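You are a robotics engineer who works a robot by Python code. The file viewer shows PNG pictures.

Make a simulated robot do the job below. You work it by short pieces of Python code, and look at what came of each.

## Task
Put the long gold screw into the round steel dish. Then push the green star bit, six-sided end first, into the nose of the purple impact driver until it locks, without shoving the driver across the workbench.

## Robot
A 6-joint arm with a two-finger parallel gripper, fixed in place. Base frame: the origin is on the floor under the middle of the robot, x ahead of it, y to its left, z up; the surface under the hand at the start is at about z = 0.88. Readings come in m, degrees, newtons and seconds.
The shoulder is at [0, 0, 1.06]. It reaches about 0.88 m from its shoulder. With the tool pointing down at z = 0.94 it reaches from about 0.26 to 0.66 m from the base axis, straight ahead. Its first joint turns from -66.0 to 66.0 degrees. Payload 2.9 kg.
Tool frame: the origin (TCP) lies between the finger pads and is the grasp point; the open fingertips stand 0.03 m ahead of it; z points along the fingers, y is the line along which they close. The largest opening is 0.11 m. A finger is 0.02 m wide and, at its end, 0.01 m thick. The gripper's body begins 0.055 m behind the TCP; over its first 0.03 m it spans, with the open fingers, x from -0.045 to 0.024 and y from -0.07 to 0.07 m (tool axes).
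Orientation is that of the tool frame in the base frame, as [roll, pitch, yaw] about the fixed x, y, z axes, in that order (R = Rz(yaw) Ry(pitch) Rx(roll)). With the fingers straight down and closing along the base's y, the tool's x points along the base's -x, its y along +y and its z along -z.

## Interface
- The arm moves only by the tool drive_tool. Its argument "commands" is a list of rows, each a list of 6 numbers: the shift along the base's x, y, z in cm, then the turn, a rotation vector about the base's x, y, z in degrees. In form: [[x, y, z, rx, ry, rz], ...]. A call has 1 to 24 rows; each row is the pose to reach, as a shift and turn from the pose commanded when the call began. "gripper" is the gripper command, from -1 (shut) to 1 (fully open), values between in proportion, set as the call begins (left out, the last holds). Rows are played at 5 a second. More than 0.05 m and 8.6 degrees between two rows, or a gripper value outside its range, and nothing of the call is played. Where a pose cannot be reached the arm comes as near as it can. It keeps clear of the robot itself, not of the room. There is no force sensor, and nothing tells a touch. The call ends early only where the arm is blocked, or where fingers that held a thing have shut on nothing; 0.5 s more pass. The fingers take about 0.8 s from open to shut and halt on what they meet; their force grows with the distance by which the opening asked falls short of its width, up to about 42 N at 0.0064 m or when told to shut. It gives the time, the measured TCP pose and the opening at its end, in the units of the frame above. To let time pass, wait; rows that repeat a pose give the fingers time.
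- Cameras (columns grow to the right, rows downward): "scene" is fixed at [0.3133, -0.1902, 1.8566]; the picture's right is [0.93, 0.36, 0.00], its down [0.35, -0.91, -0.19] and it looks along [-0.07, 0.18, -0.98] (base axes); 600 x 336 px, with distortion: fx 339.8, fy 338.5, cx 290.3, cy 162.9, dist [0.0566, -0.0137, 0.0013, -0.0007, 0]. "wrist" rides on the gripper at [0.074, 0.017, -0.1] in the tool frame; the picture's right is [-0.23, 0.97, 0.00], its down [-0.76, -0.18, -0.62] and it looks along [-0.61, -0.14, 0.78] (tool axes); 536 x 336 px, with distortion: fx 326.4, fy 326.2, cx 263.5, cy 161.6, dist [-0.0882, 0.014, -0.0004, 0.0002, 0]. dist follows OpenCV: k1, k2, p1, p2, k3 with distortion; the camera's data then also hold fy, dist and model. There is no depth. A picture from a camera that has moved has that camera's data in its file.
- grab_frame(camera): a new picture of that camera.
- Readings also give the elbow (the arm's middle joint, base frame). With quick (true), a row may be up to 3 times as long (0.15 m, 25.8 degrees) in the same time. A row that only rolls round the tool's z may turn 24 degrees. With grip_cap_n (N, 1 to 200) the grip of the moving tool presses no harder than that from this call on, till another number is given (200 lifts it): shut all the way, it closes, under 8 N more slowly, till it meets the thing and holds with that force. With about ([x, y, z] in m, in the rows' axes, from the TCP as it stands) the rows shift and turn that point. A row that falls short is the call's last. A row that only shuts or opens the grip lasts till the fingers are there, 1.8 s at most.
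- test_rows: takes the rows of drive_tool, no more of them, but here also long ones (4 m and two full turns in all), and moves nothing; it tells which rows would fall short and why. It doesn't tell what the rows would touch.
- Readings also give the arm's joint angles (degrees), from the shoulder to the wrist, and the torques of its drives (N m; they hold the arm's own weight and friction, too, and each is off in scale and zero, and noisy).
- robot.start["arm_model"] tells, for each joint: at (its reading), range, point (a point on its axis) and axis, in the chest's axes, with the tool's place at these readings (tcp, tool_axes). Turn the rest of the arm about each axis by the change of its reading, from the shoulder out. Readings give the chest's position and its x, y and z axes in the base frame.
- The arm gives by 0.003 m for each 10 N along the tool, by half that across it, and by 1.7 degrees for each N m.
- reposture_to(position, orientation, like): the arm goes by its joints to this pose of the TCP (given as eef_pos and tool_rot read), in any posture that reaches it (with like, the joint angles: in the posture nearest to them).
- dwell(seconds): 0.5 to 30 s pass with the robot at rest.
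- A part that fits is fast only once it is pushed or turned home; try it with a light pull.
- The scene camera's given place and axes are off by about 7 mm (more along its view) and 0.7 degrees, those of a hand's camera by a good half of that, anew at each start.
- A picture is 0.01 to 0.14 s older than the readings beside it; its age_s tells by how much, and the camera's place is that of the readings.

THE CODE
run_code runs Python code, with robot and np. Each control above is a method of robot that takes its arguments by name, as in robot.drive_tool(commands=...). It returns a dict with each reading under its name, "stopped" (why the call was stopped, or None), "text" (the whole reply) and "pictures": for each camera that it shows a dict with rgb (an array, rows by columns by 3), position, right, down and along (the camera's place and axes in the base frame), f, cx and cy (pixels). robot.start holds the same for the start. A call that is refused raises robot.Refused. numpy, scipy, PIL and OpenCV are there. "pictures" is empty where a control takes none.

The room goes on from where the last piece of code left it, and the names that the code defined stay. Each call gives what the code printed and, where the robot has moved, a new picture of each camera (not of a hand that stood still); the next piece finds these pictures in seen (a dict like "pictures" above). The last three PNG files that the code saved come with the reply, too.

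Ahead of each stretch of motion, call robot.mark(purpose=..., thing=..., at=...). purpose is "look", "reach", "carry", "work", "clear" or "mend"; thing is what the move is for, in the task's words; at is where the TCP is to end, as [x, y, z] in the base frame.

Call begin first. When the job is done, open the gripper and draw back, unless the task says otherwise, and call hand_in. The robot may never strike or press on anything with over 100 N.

Request:
begin()

```text
The code runs in /workdir/runs/start0.
clock: 0.0
eef_pos: [0.3644, 0.2552, 1.1469]
tool_rot: [-180.0, 0.0, -180.0]
gripper_width: 0.1098
joint angles: [-35.0, 17.0, 0.0, 88.3, 0.0, 74.7, 35.0]
joint torques: [-0.55, -10.07, 0.11, -5.24, -0.11, 0.03, -0.09]
elbow: [0.1111, 0.0746, 1.4055]
chest position: [-0.001, 0.0003, 1.0597]
chest axes: [[1.0, 0.0, 0.0], [0.0, 1.0, 0.0], [0.0, 0.0, 1.0]]
at 0 s; pictures: scene, wrist
```

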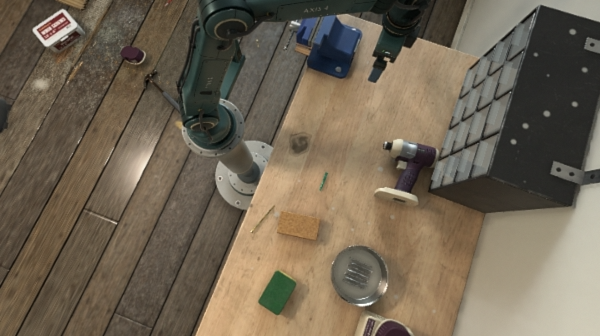

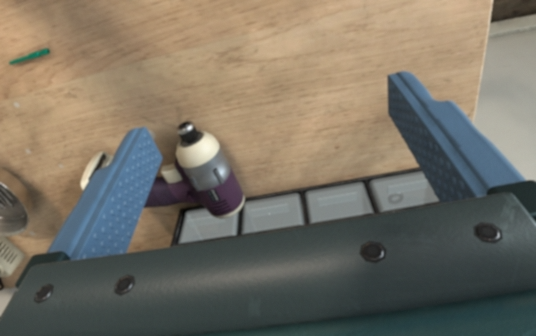

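```python
import cv2, json
from PIL import Image
s=robot.start
for k,v in s.items():
    if k!='pictures': print(k,v)
for c,p in s['pictures'].items():
    print(c,{k:v for k,v in p.items() if k!='rgb'})
def up(rgb,box,f,name):
    x0,y0,x1,y1=box
    im=Image.fromarray(rgb).crop(box).resize(((x1-x0)*f,(y1-y0)*f),Image.BICUBIC)
    im.save(name)
up(s['pictures']['scene']['rgb'],(220,110,460,336),5,'a.png')
up(s['pictures']['wrist']['rgb'],(0,0,300,260),4,'b.png')
```

```text
stopped None
text clock: 0.0
eef_pos: [0.3644, 0.2552, 1.1469]
tool_rot: [-180.0, 0.0, -180.0]
gripper_width: 0.1098
joint angles: [-35.0, 17.0, 0.0, 88.3, 0.0, 74.7, 35.0]
joint torques: [-0.55, -10.07, 0.11, -5.24, -0.11, 0.03, -0.09]
elbow: [0.1111, 0.0746, 1.4055]
chest position: [-0.001, 0.0003, 1.0597]
chest axes: [[1.0, 0.0, 0.0], [0.0, 1.0, 0.0], [0.0, 0.0, 1.0]]
clock 0.0
eef_pos [0.3644, 0.2552, 1.1469]
tool_rot [-180.0, 0.0, -180.0]
gripper_width 0.1098
joint angles [-35.0, 17.0, 0.0, 88.3, 0.0, 74.7, 35.0]
joint torques [-0.55, -10.07, 0.11, -5.24, -0.11, 0.03, -0.09]
elbow [0.1111, 0.0746, 1.4055]
chest position [-0.001, 0.0003, 1.0597]
chest axes [[1.0, 0.0, 0.0], [0.0, 1.0, 0.0], [0.0, 0.0, 1.0]]
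arm_model {'at': [-34.99, 17.04, 0.0, 88.28, 0.0, 74.67, 34.98], 'range': [[-64.0, 64.0], [-84.0, 118.0], [0.0, 0.0], [2.0, 147.0], [-84.0, 84.0], [-115.0, 115.0], [-172.0, 172.0]], 'point': [[0.0, 0.0, -0.119], [0.0, 0.0, 0.0], [0.0265, 0.0185, 0.1053], [0.111, 0.0777, 0.3426], [0.3165, 0.2215, 0.304], [0.3644, 0.255, 0.288], [0.3644, 0.255, 0.222]], 'axis': [[0.0, 0.0, -1.0], [-0.5734, 0.8193, 0.0], [0.0, 0.0, 0.0], [-0.5734, 0.8193, 0.0], [-0.2165, -0.1515, -0.9645], [-0.5734, 0.8193, 0.0], [0.0, 0.0, -1.0]], 'slides': [False, False, False, False, False, False, False], 'tcp': [0.3644, 0.2551, 0.087], 'tool_axes': [[-1.0, -0.0001, 0.0], [-0.0001, 1.0, 0.0], [0.0, 0.0, -1.0]]}
scene {'position': array([ 0.3133, -0.1902,  1.8566]), 'right': array([0.9322, 0.3618, 0.    ]), 'down': array([ 0.355 , -0.9146, -0.1936]), 'along': array([-0.0701,  0.1805, -0.9811]), 'f': 339.8, 'cx': 290.3, 'cy': 162.9, 'fy': 338.5, 'dist': array([ 0.0566, -0.0137,  0.0013, -0.0007,  0.    ]), 'model': 'radial', 'age_s': 0.039}
wrist {'position': array([0.291 , 0.2734, 1.2486]), 'right': array([2.279e-01, 9.737e-01, 4.000e-04]), 'down': array([ 0.7614, -0.1784,  0.6232]), 'along': array([ 0.607 , -0.1418, -0.782 ]), 'f': 326.4, 'cx': 263.5, 'cy': 161.6, 'fy': 326.2, 'dist': array([-0.0882,  0.014 , -0.0004,  0.0002,  0.    ]), 'model': 'radial', 'age_s': 0.02}
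at 0 s; pictures: a.png, b.png
```

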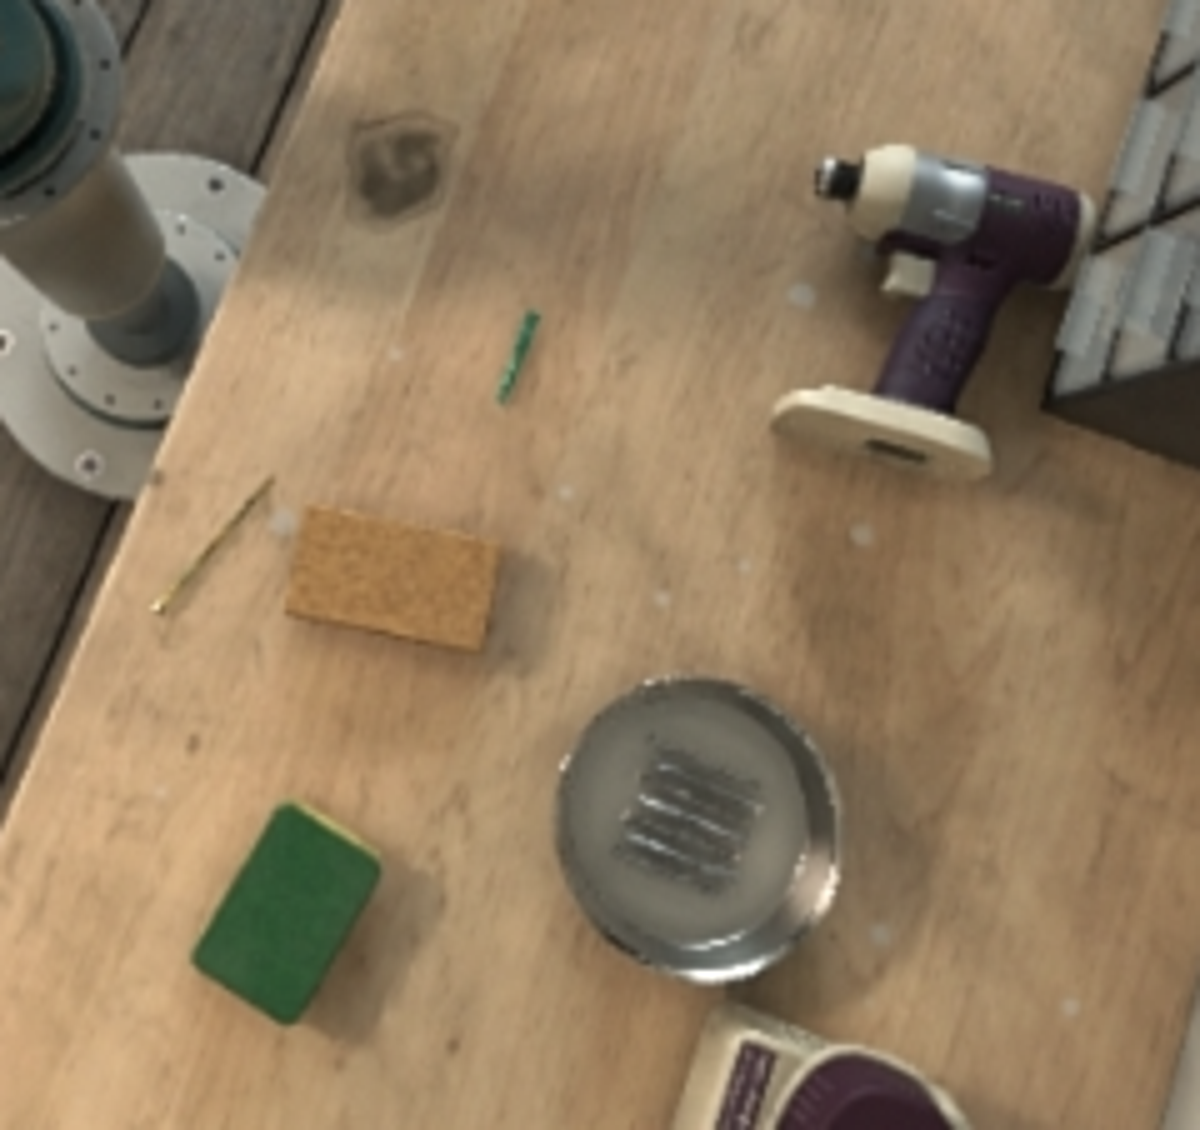

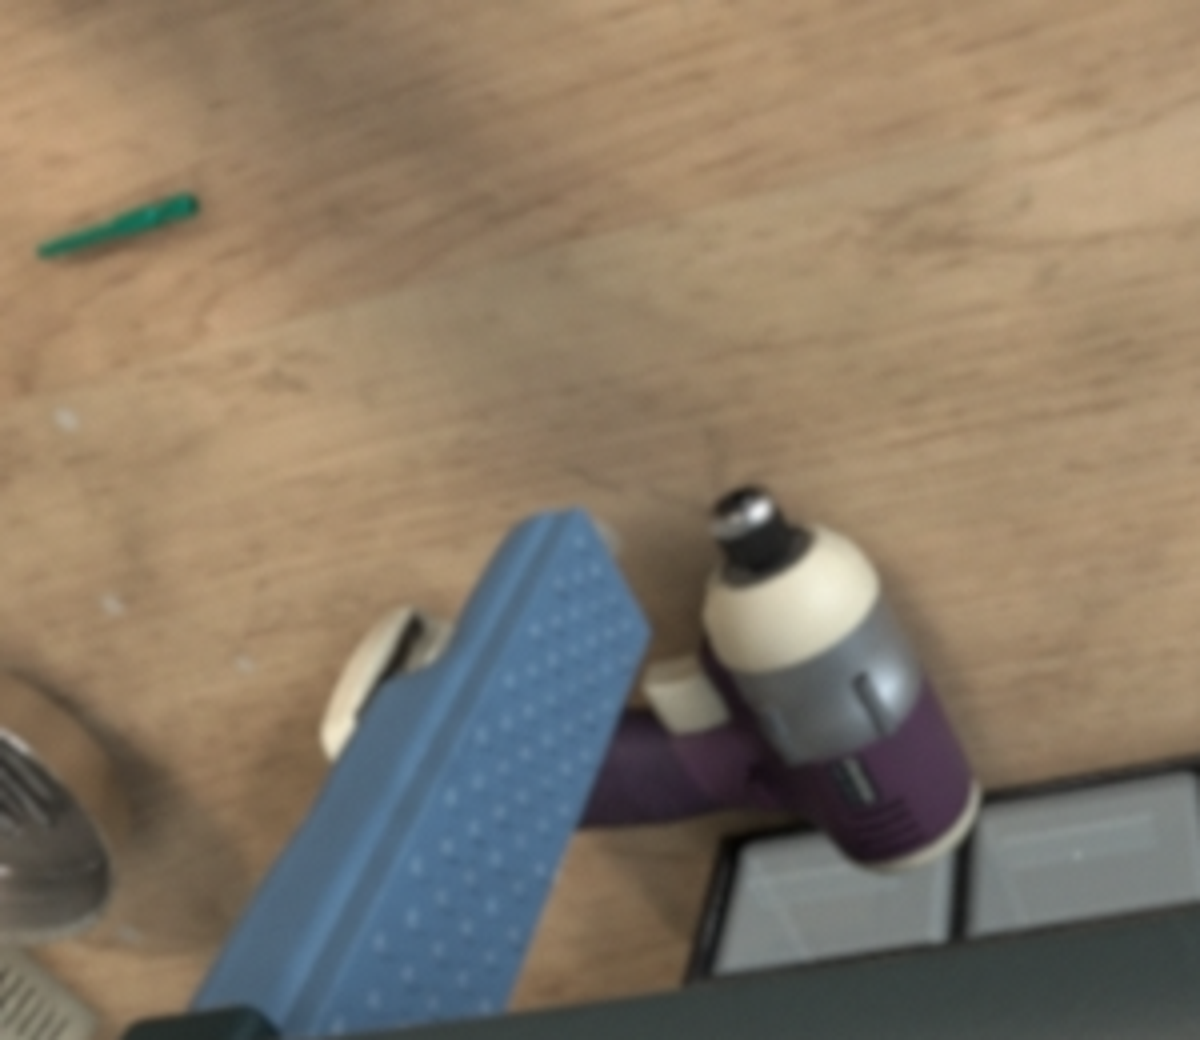

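```python
from scipy.spatial.transform import Rotation as Rot
np.set_printoptions(precision=4,suppress=True,linewidth=160)
def Kof(p): return np.array([[p['f'],0,p['cx']],[0,p['fy'],p['cy']],[0,0,1.]])
def Rof(p): return np.array([p['right'],p['down'],p['along']]).T
def ray(p,uv):
    n=cv2.undistortPoints(np.array([[uv]],float),Kof(p),np.array(p['dist'],float))[0,0]
    d=Rof(p)@np.array([n[0],n[1],1]); return np.array(p['position']),d/np.linalg.norm(d)
def onz(p,uv,z):
    o,d=ray(p,uv); return o+d*(z-o[2])/d[2]
def proj(p,X):
    X=np.atleast_2d(np.array(X,float)); c=(X-np.array(p['position']))@Rof(p)
    return cv2.projectPoints(c,np.zeros(3),np.zeros(3),Kof(p),np.array(p['dist'],float))[0][:,0]
def tri(obs):
    A=np.zeros((3,3));b=np.zeros(3);rs=[ray(p,uv) for p,uv in obs]
    for o,d in rs:
        M=np.eye(3)-np.outer(d,d);A+=M;b+=M@o
    X=np.linalg.solve(A,b)
    return X,[round(float(np.linalg.norm(np.cross(X-o,d))),4) for o,d in rs]
def avg(cam,n=8):
    fs=[robot.grab_frame(camera=cam)['pictures'][cam] for i in range(n)]
    p=dict(fs[-1]); p['rgb']=np.clip(np.mean([f['rgb'].astype(float) for f in fs],0)+.5,0,255).astype(np.uint8); return p
from PIL import ImageDraw
def zoom(p,box,f,name,pts=None,step=10,gain=1.0):
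    x0,y0,x1,y1=box
    rgb=p['rgb'] if isinstance(p,dict) else p
    if gain!=1: rgb=(255*(rgb/255.)**(1/gain)).astype(np.uint8)
    im=Image.fromarray(rgb).crop(box).resize(((x1-x0)*f,(y1-y0)*f),Image.BICUBIC)
    d=ImageDraw.Draw(im)
    for x in range((x0//step+1)*step,x1,step):
        X=(x-x0+.5)*f; d.line([X,0,X,8],fill=(255,255,0)); d.text((X+2,8),str(x),fill=(255,255,0))
    for y in range((y0//step+1)*step,y1,step):
        Y=(y-y0+.5)*f; d.line([0,Y,8,Y],fill=(255,255,0)); d.text((10,Y-4),str(y),fill=(255,255,0))
    if pts is not None:
        for u,v in pts:
            X=(u-x0+.5)*f;Y=(v-y0+.5)*f; d.ellipse([X-1.5,Y-1.5,X+1.5,Y+1.5],fill=(255,0,0))
    if name: im.save(name)
    return im
S0=avg('scene');W0=avg('wrist')
print(np.abs(S0['rgb'].astype(float)-s['pictures']['scene']['rgb']).mean())
zoom(S0,(365,125,455,215),12,'a.png')
zoom(S0,(240,160,340,250),12,'b.png')
zoom(W0,(140,105,260,225),9,'c.png')
```

```text
0.6056448412698413
at 0 s; pictures: a.png, b.png, c.png
```

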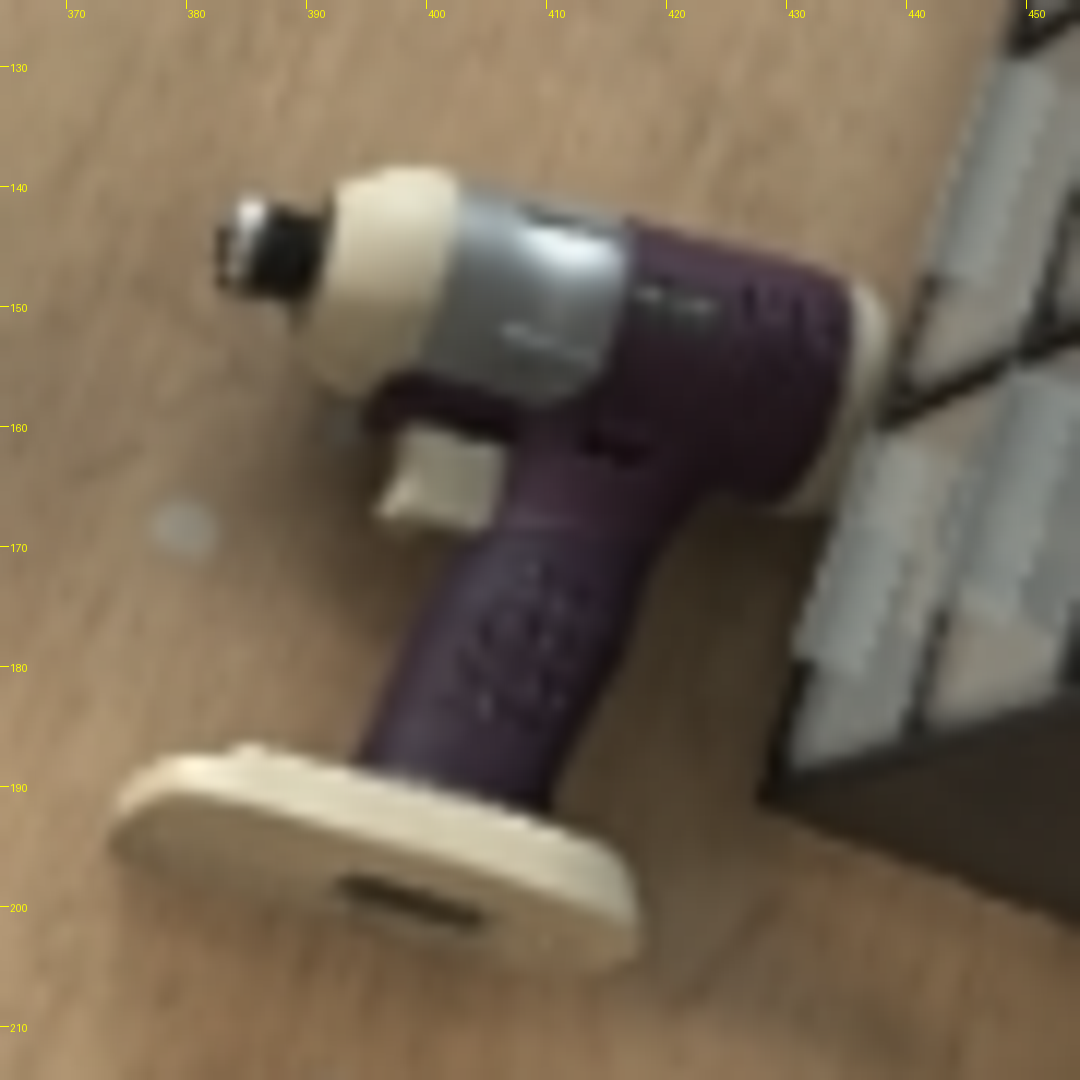

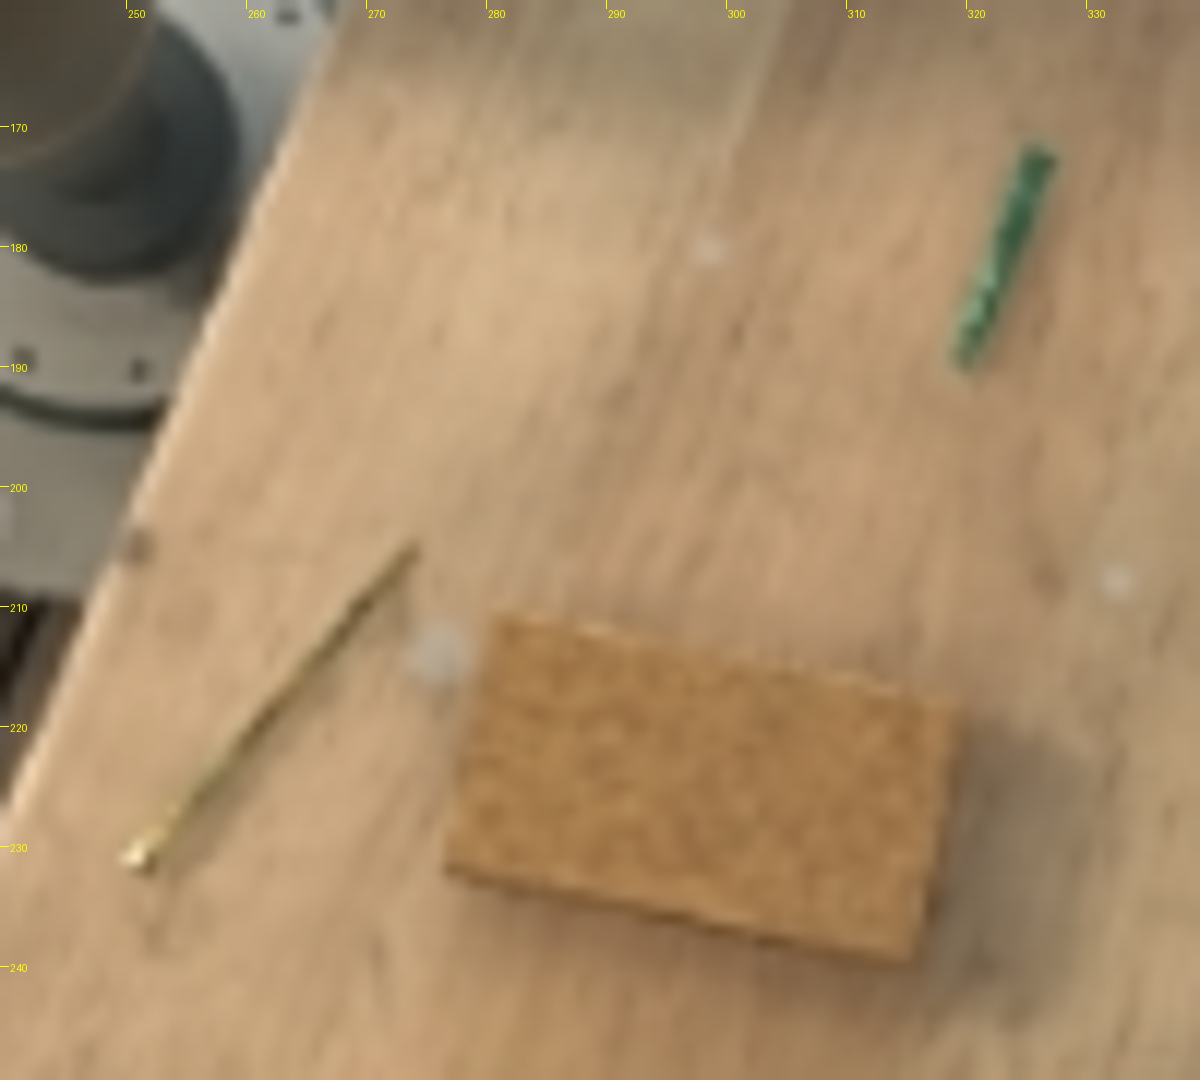

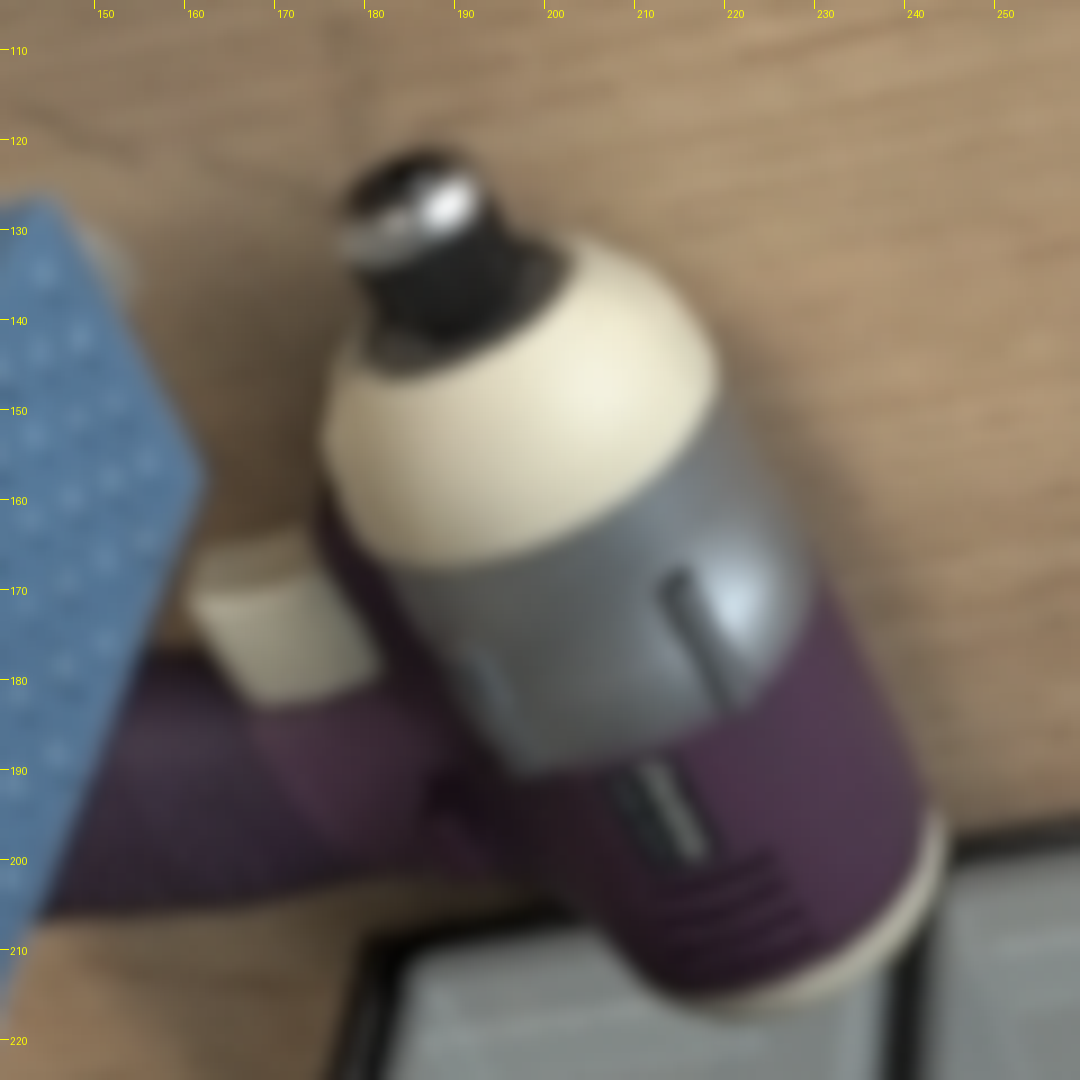

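```python
print('nose',tri([(S0,(383.3,145)),(W0,(184.8,125.5))]))
print('bit hex',tri([(S0,(326.2,171.8)),(W0,(49,50.5))]))
print('bit tip',tri([(S0,(319.7,190.3)),(W0,(9.5,62.7))]))
print('spot',tri([(S0,(332.5,207.8)),(W0,(15.9,104.3))]))
print('spot',tri([(S0,(351.8,229.4)),(W0,(27.6,150.6))]))
print('spot',tri([(S0,(368.5,222.8)),(W0,(60.8,165.6))]))
print('cab corner',tri([(S0,(427.7,191)),(W0,(180.3,208.5))]))
for z in (0.88,):
  for n,uv in dict(stip=(274.2,205),shead=(250.8,231.3),c1=(280.6,210.3),c2=(319.6,218),c3=(315.6,239.3),c4=(276.5,231.5),dish=(358,275),cab1=(427.7,191),cab2=(448.5,126),bh=(326.2,171.8),bt=(319.7,190.3),e1=(240,227),e2=(267.5,160)).items(): print(n,onz(S0,uv,z))
print(onz(W0,(180.3,208.5),.88),onz(W0,(420,168),.88))
def topview(p,z,xr,yr,res):
    xs=np.arange(xr[1],xr[0],-res);ys=np.arange(yr[1],yr[0],-res)
    X,Y=np.meshgrid(xs,ys,indexing='ij');P=np.stack([X,Y,np.full_like(X,z)],-1).reshape(-1,3)
    c=(P-np.array(p['position']))@Rof(p); x=c[:,0]/c[:,2];y=c[:,1]/c[:,2];r2=x*x+y*y;k1,k2,p1,p2,k3=p['dist']
    g=1+k1*r2+k2*r2*r2
    u=p['f']*(x*g+2*p1*x*y+p2*(r2+2*x*x))+p['cx'];v=p['fy']*(y*g+p1*(r2+2*y*y)+2*p2*x*y)+p['cy']
    u[c[:,2]<=0]=-10
    return cv2.remap(p['rgb'],u.reshape(X.shape).astype(np.float32),v.reshape(X.shape).astype(np.float32),cv2.INTER_CUBIC)
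def topimg(p,z,xr,yr,res,step=0.05):
    im=Image.fromarray(topview(p,z,xr,yr,res));d=ImageDraw.Draw(im)
    for x in np.arange(np.ceil(xr[0]/step)*step,xr[1],step):
        Y=(xr[1]-x)/res; d.line([0,Y,10,Y],fill=(255,255,0));d.text((12,Y-4),'x%.3f'%x,fill=(255,255,0))
    for y in np.arange(np.ceil(yr[0]/step)*step,yr[1],step):
        X=(yr[1]-y)/res; d.line([X,0,X,10],fill=(255,255,0));d.text((X+2,10),'%.3f'%y,fill=(255,255,0))
    return im
topimg(S0,.88,(0.1,0.9),(-0.5,0.6),0.001).save('a.png')
topimg(W0,.88,(0.1,0.9),(-0.5,0.6),0.001).save('b.png')
```

```text
nose (array([0.4759, 0.1301, 0.9089]), [0.0013, 0.0013])
bit hex (array([0.3527, 0.0019, 0.8853]), [0.0024, 0.0024])
bit tip (array([ 0.3531, -0.0557,  0.8857]), [0.0016, 0.0016])
spot (array([ 0.4045, -0.0889,  0.883 ]), [0.0018, 0.0018])
spot (array([ 0.4752, -0.1257,  0.8814]), [0.0018, 0.0018])
spot (array([ 0.5122, -0.0914,  0.8821]), [0.0013, 0.0013])
cab corner (array([0.6375, 0.0538, 0.885 ]), [0.0002, 0.0002])
stip [ 0.2452 -0.1418  0.88  ]
shead [ 0.2113 -0.2337  0.88  ]
c1 [ 0.2677 -0.1492  0.88  ]
c2 [ 0.3787 -0.1293  0.88  ]
c3 [ 0.3885 -0.1885  0.88  ]
c4 [ 0.2787 -0.2083  0.88  ]
dish [ 0.5289 -0.2352  0.88  ]
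cab1 [0.6393 0.0552 0.88  ]
cab2 [0.6397 0.2635 0.88  ]
bh [0.3506 0.0026 0.88  ]
bt [ 0.3517 -0.0552  0.88  ]
e1 [ 0.1784 -0.2337  0.88  ]
e2 [ 0.178  -0.0266  0.88  ]
[0.642  0.0508 0.88  ] [0.6426 0.432  0.88  ]
at 0 s; pictures: a.png, b.png
```

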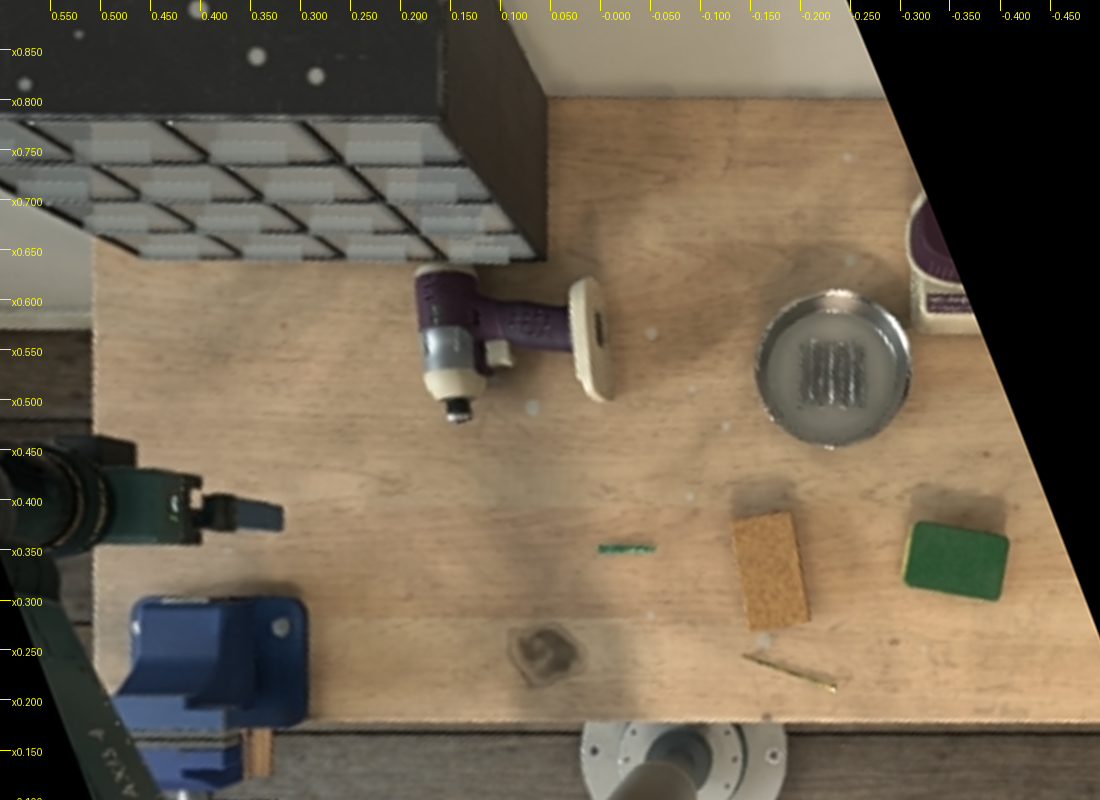

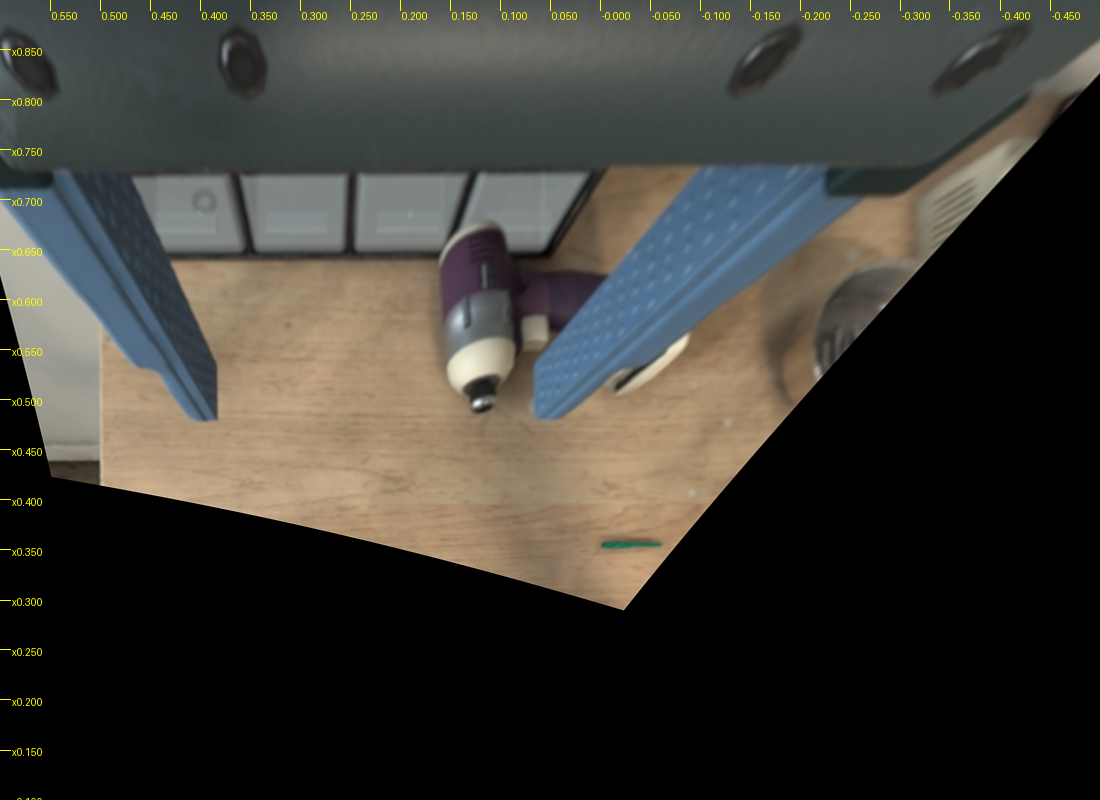

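```python
def Rt(rpy): return Rot.from_euler('xyz',rpy,degrees=True).as_matrix()
R0=Rt(s['tool_rot']);P0=np.array(s['eef_pos'])
tips=[P0+R0@np.array([x,y,.03]) for y in(-.0549,.0549) for x in (.01,-.01)]
print(proj(W0,tips))
print(R0.T@(W0['position']-P0), R0.T@Rof(W0))
a=zoom(W0,(100,110,180,190),8,None,proj(W0,tips));b=zoom(W0,(370,55,450,135),8,None,proj(W0,tips))
def cat(ims,name):
    w=sum(i.width for i in ims);h=max(i.height for i in ims);o=Image.new('RGB',(w,h));x=0
    for i in ims:o.paste(i,(x,0));x+=i.width
    o.save(name)
cat([a,b],'a.png')
zoom(S0,(320,235,420,335),10,'b.png')
cmdP=P0.copy();cmdR=R0.copy()
def Rpsi(psi): return Rot.from_euler('z',psi,degrees=True).as_matrix()@np.diag([-1.,1,-1])
def row(P,R): return list(map(float,np.r_[(P-cmdP)*100,Rot.from_matrix(R@cmdR.T).as_rotvec(degrees=True)]))
print(robot.test_rows(commands=[row(np.array([.227,-.191,.98]),Rpsi(70)),row(np.array([.227,-.191,.911]),Rpsi(70)),row(np.array([.529,-.235,.93]),Rpsi(80)),row(np.array([.352,-.043,.911]),Rpsi(91)),row(np.array([.44,.125,.936]),Rpsi(7))])['text'])
```

```text
[[143.1193 117.5862]
 [160.4917 150.6777]
 [381.3591  66.777 ]
 [382.1246 107.1254]]
[ 0.0734  0.0182 -0.1017] [[-0.2279 -0.7614 -0.607 ]
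 [ 0.9737 -0.1784 -0.1418]
 [-0.0004 -0.6232  0.782 ]]
every row is in reach
at 0 s; pictures: scene, wrist, a.png, b.png
```

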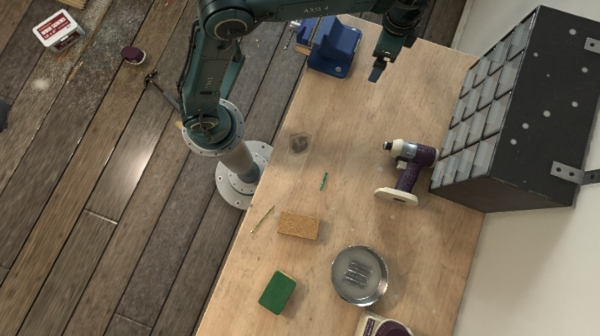

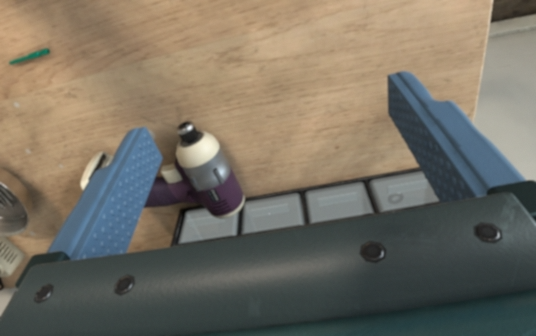

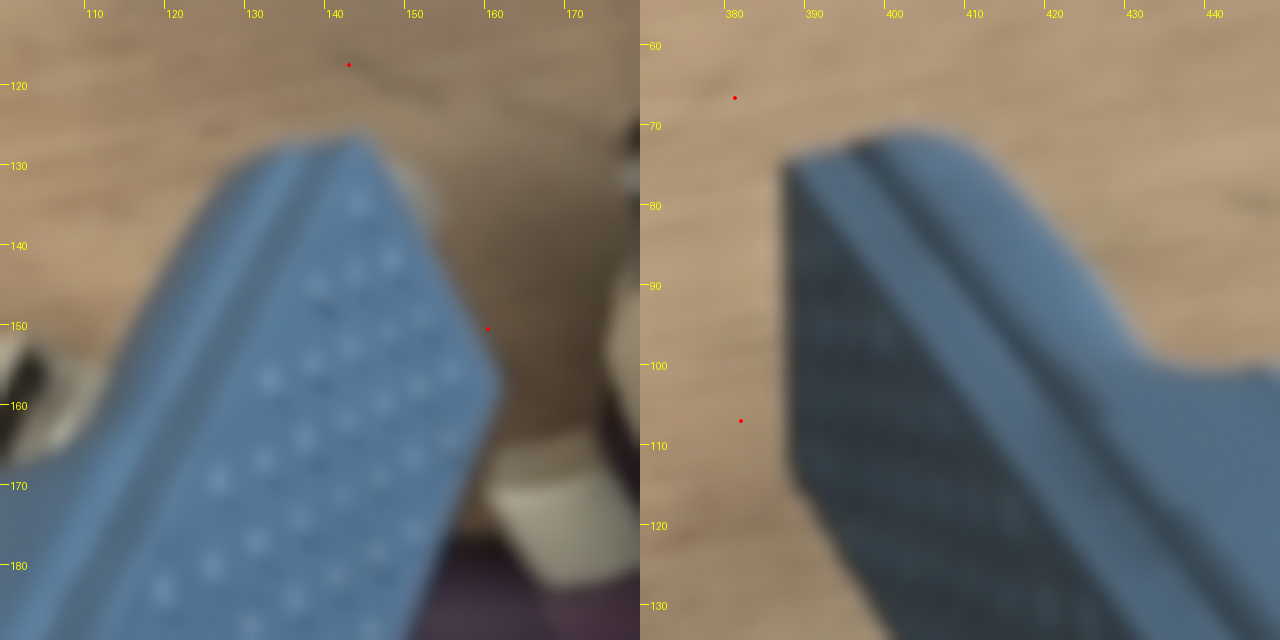

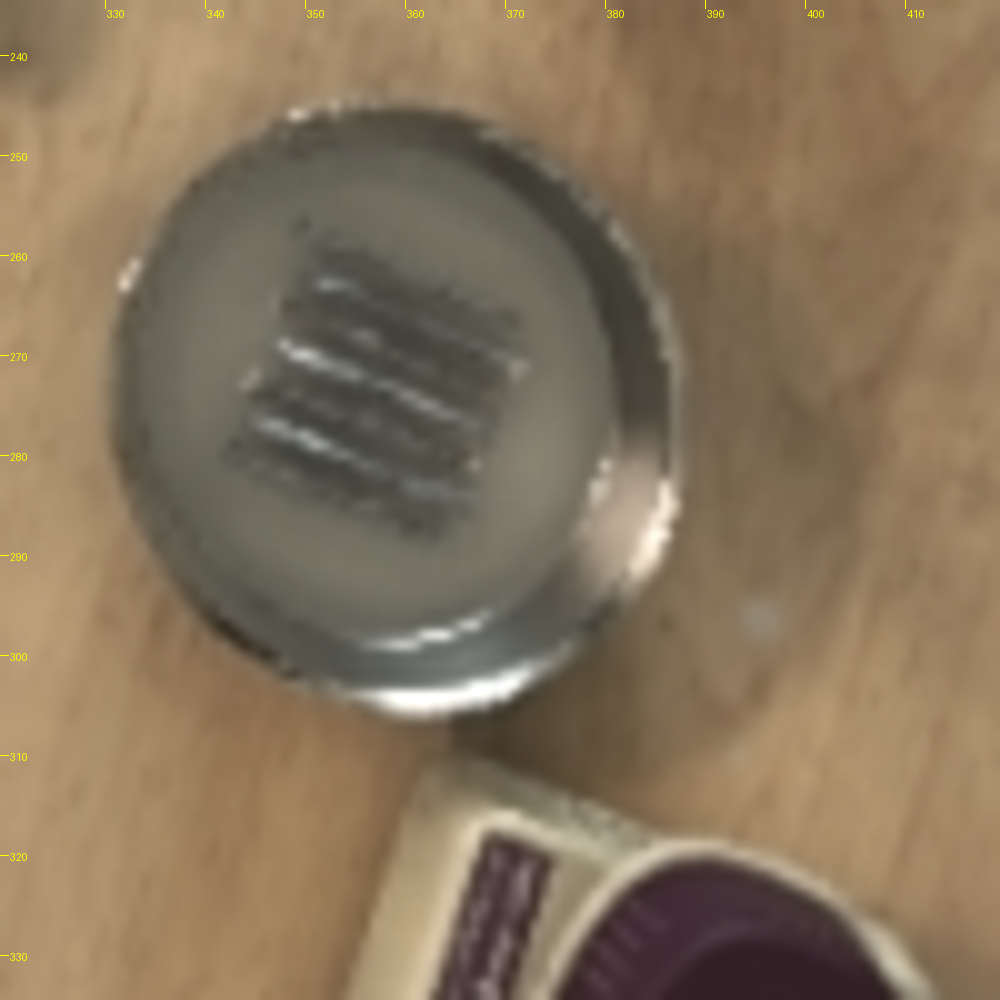

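```python
from scipy.spatial.transform import Slerp
from scipy.interpolate import PchipInterpolator
LOG=[]
def rec(name,r,n=8):
    fs=[robot.grab_frame(camera='wrist') for i in range(n)]
    ps=[f['pictures']['wrist'] for f in fs]
    p=dict(ps[-1]);p['flt']=np.mean([q['rgb'].astype(np.float32) for q in ps],0);p['rgb']=np.clip(p['flt']+.5,0,255).astype(np.uint8)
    rr=fs[-1] if 'eef_pos' in fs[-1] else r
    e=dict(name=name,W=p,S=avg('scene',4),P=np.array(rr['eef_pos']),R=Rt(rr['tool_rot']),w=rr['gripper_width'],q=rr['joint angles'],tq=rr['joint torques'],cP=cmdP.copy(),cR=cmdR.copy())
    LOG.append(e);return e
def play(poses,gripper=None,**kw):
    global cmdP,cmdR
    rows=[row(P,R) for P,R in poses]
    if gripper is not None: kw['gripper']=gripper
    r=robot.drive_tool(commands=rows,**kw)
    cmdP,cmdR=np.array(poses[-1][0],float),poses[-1][1].copy()
    print(r['text']);print('stopped',r['stopped'],'cmd',cmdP)
    return r
def bez(ctrl,t):
    c=[np.array(x,float) for x in ctrl]
    while len(c)>1: c=[(1-t)*a+t*b for a,b in zip(c[:-1],c[1:])]
    return c[0]
def path(ctrl,R,n,rs=(0,1)):
    ctrl=[cmdP]+list(ctrl)
    ts=np.linspace(0,1,400);pts=np.array([bez(ctrl,t) for t in ts]);L=np.r_[0,np.cumsum(np.linalg.norm(np.diff(pts,axis=0),axis=1))]
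    sl=Slerp([0,1],Rot.from_matrix([cmdR,R]));out=[]
    for i in range(1,n+1):
        u=i/n;u=.5-.5*np.cos(np.pi*u)
        t=np.interp(u*L[-1],L,ts) if L[-1]>1e-9 else u
        out.append((bez(ctrl,t),sl(np.clip((u-rs[0])/(rs[1]-rs[0]),0,1)).as_matrix()))
    return out
def gw(w): return w/0.11*2-1
e0=rec('start',s)
robot.mark(purpose='reach',thing='long gold screw',at=[.227,-.191,.912])
r=play(path([[.30,-.12,1.13],[.227,-.191,1.06],[.227,-.191,.99]],Rpsi(70),18),gripper=gw(.036))
e1=rec('over screw',r)
print(e1['R'].T@(e1['W']['position']-e1['P']),e1['R'].T@Rof(e1['W']))
zoom(e1['W'],(0,0,536,336),2,'a.png',step=50)
```

```text
clock: 4.0
eef_pos: [0.2278, -0.19, 0.9901]
tool_rot: [179.9, 0.0, -110.0]
gripper_width: 0.036
joint angles: [40.1, 8.2, 0.0, 133.7, -0.1, 38.2, -109.9]
joint torques: [-0.7, -6.72, -0.27, -3.37, 0.04, -0.04, -0.04]
elbow: [0.0636, -0.0503, 1.4205]
joints allow a turn about the tool's z of: [280.0, -60.0]
chest position: [-0.001, 0.0003, 1.0597]
chest axes: [[1.0, 0.0, 0.0], [0.0, 1.0, 0.0], [0.0, 0.0, 1.0]]
stopped None cmd [ 0.227 -0.191  0.99 ]
[ 0.0744  0.018  -0.1013] [[-0.2296 -0.7596 -0.6084]
 [ 0.9733 -0.1796 -0.143 ]
 [-0.0007 -0.625   0.7807]]
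at 4 s; pictures: scene, wrist, a.png
```

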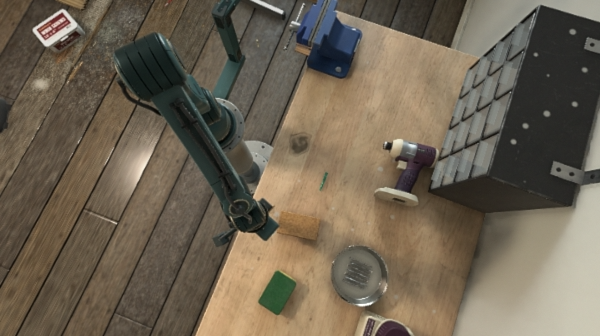

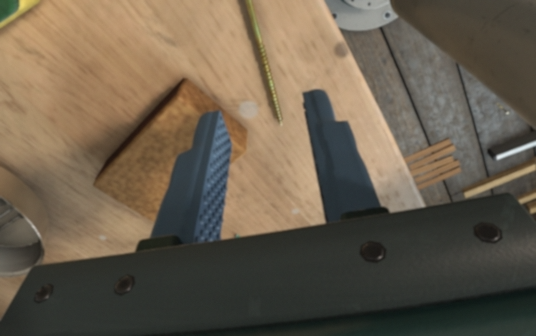

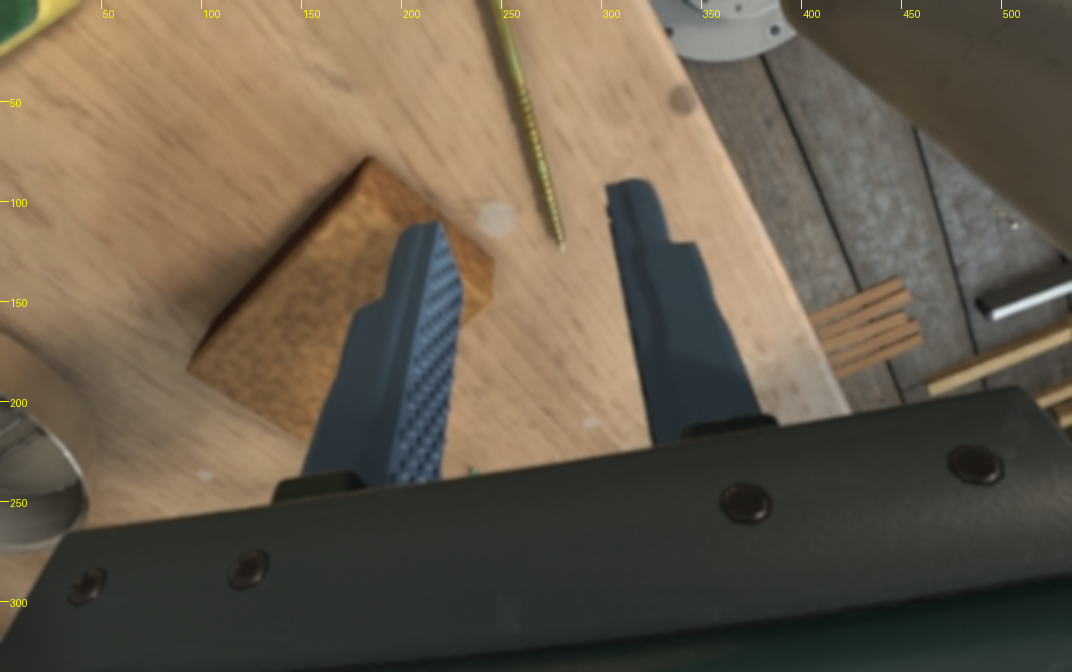

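```python
g=robot.grab_frame(camera='wrist');print(g['text'],g.keys(),g['pictures']['wrist']['position'],e1['W']['position'])
W1=e1['W']
def tipsof(e): return [e['P']+e['R']@np.array([x,y*e['w']/2,.03]) for y in(-1,1) for x in (.01,-.01)]
cat([zoom(W1,(190,95,250,165),10,None,proj(W1,tipsof(e1)),gain=1.5),zoom(W1,(270,70,340,140),10,None,proj(W1,tipsof(e1)),gain=1.5)],'a.png')
cat([topimg(W1,.88,(0.15,0.45),(-0.3,0.0),0.0005),topimg(S0,.88,(0.15,0.45),(-0.3,0.0),0.0005)],'b.png')
```

```text
taken dict_keys(['stopped', 'text', 'taken', 'pictures']) [ 0.1856 -0.2538  1.0914] [ 0.1856 -0.2538  1.0914]
at 4 s; pictures: a.png, b.png
```

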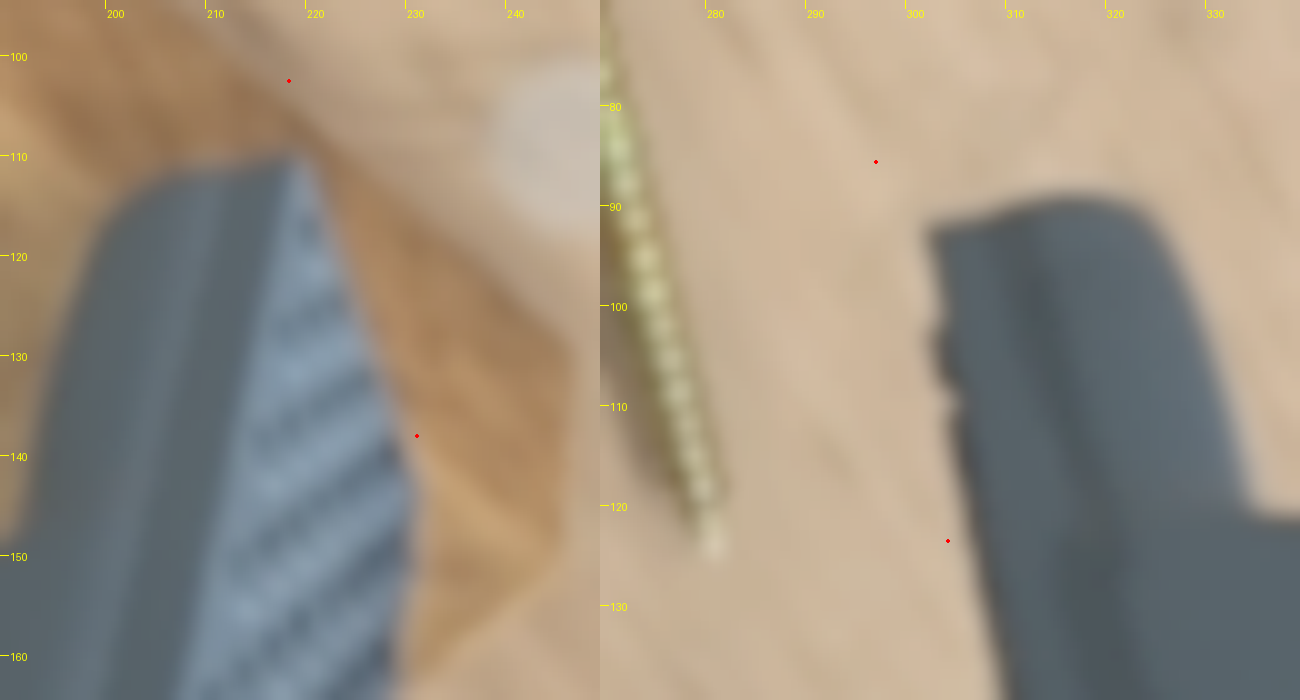

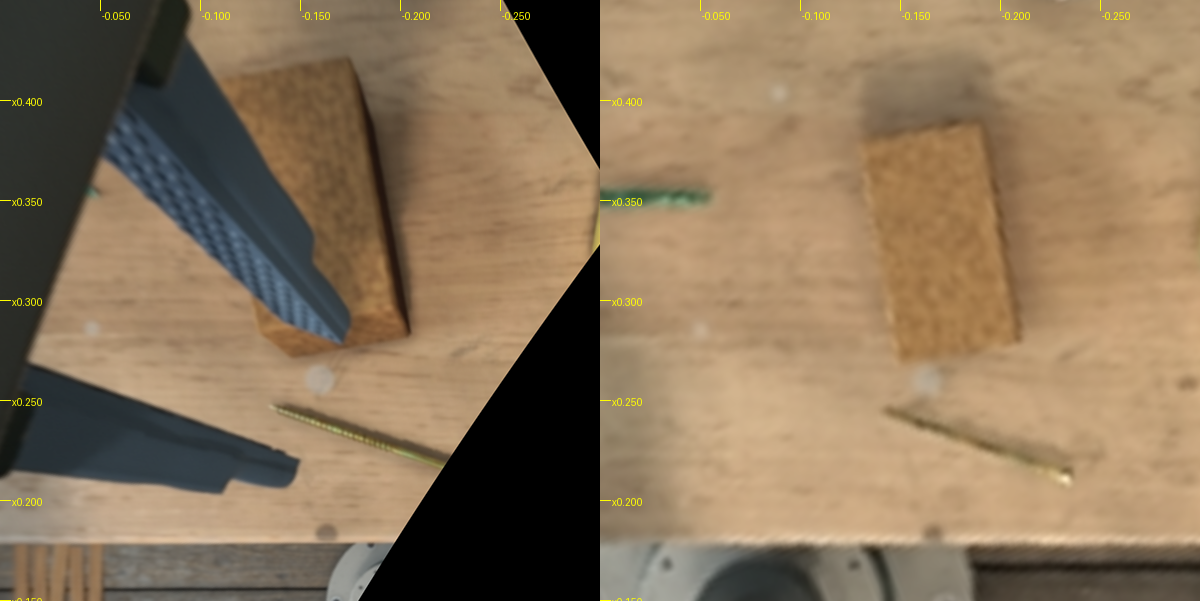

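```python
from scipy.optimize import least_squares
tc0=np.array([0.074,0.018,-0.1015])
Rc0=Rot.from_matrix([e['R'].T@Rof(e['W']) for e in LOG]).mean().as_matrix()
Kw=Kof(W0);Dw=np.array(W0['dist'],float)
def pcam(c):
    c=np.atleast_2d(c);x=c[...,0]/c[...,2];y=c[...,1]/c[...,2];r2=x*x+y*y;k1,k2,p1,p2,k3=Dw;g=1+k1*r2+k2*r2*r2
    return np.stack([Kw[0,0]*(x*g+2*p1*x*y+p2*(r2+2*x*x))+Kw[0,2],Kw[1,1]*(y*g+p1*(r2+2*y*y)+2*p2*x*y)+Kw[1,2]],-1)
FT=[(.1098,.01,-1,(145.3,125.5)),(.1098,-.01,-1,(162.8,157.3)),(.1098,.01,1,(387,74.7)),(.1098,-.01,1,(387.8,113.5)),(.036,.01,-1,(219.8,109.5)),(.036,-.01,-1,(231.6,143.5)),(.036,.01,1,(301.8,92))]
def fres(x):
    tc=tc0+x[:3]*1e-3;Rc=Rot.from_rotvec(x[3:6],degrees=True).as_matrix()@Rc0;o=[]
    for w,a,sg,uv in FT:
        o+=list((pcam((np.array([a*(1+x[7]),sg*(w/2+x[6]*1e-3),.03])-tc)@Rc)[0]-uv)/.5)
    return np.r_[o,x[:3]/3,x[3:6]/.3,(x[6]-.7)/.4,x[7]/.05]
sol=least_squares(fres,np.zeros(8));print(sol.x,sol.fun)
hx=sol.x.copy()
def corr(p,x=None):
    x=hx if x is None else x
    Rtool=Rot.from_matrix(Rof(p)).as_matrix()@Rc0.T;Ptool=p['position']-Rtool@tc0
    Rc=Rtool@Rot.from_rotvec(x[3:6],degrees=True).as_matrix()@Rc0
    q=dict(p);q['position']=Ptool+Rtool@(tc0+x[:3]*1e-3);q['right'],q['down'],q['along']=Rc.T;return q
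c1=corr(W1);c0=corr(W0)
for uv in [(280.5,125),(263.5,58),(247.3,1)]: print(onz(c1,uv,.883))
print('spot',tri([(c1,(102,236.8)),(c0,(15.9,104.3))]))
print('bit tip',tri([(c1,(236,233)),(c0,(9.5,62.7))]))
zoom(W1,(220,0,310,135),8,'a.png',[(280.5,125),(263.5,58),(247.3,1)])
```

```text
[ 2.4114 -0.5448  1.7675  0.0573  0.0693  0.0687  0.8015 -0.0239] [ 0.5046  0.1653 -0.7083  0.0082  0.3449 -0.0313 -0.5689  0.0501 -0.4406 -0.3157  0.6966  0.145   0.0998 -0.0704  0.8038 -0.1816  0.5892  0.1909  0.2309
  0.2291  0.2537 -0.4771]
[ 0.246  -0.1405  0.883 ]
[ 0.2283 -0.1904  0.883 ]
[ 0.217 -0.225  0.883]
spot (array([ 0.429 , -0.1234,  0.879 ]), [0.0297, 0.0297])
bit tip (array([ 0.3503, -0.0571,  0.8825]), [0.0015, 0.0015])
at 4 s; pictures: a.png
```

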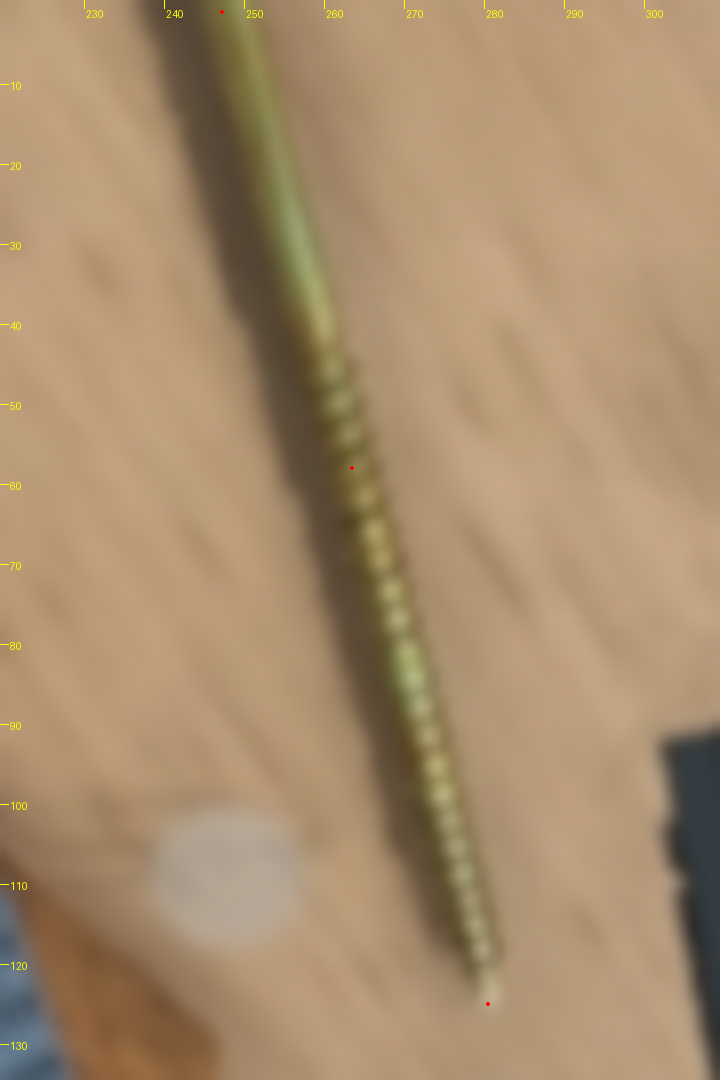

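```python
print('spot',tri([(c1,(102,236.8)),(c0,(27.6,150.6))]))
r=play(path([[.2272,-.1925,.925]],Rpsi(71),6),gripper=gw(.026))
e2=rec('near screw',r)
print(e2['R'].T@(e2['W']['position']-e2['P']),e2['R'].T@Rof(e2['W']))
zoom(e2['W'],(0,0,536,336),2,'a.png',step=50)
c2=corr(e2['W'])
cat([topimg(c1,.88,(0.15,0.45),(-0.3,0.0),0.0005),topimg(c2,.88,(0.15,0.45),(-0.3,0.0),0.0005)],'b.png')
```

```text
spot (array([ 0.4728, -0.1253,  0.8805]), [0.0006, 0.0006])
clock: 5.6
eef_pos: [0.2271, -0.1916, 0.9237]
tool_rot: [179.9, 0.2, -109.1]
gripper_width: 0.0262
joint angles: [40.3, 18.5, 0.0, 137.4, -0.1, 24.3, -111.2]
joint torques: [-0.22, -7.48, -0.39, -2.53, -0.05, 0.02, -0.07]
elbow: [0.1085, -0.0932, 1.3975]
joints allow a turn about the tool's z of: [280.0, -60.0]
chest position: [-0.001, 0.0003, 1.0597]
chest axes: [[1.0, 0.0, 0.0], [0.0, 1.0, 0.0], [0.0, 0.0, 1.0]]
stopped None cmd [ 0.2272 -0.1925  0.925 ]
[ 0.0732  0.0163 -0.1035] [[-0.2261 -0.7621 -0.6067]
 [ 0.9742 -0.1777 -0.1398]
 [-0.0013 -0.6226  0.7826]]
at 6 s; pictures: scene, wrist, a.png, b.png
```

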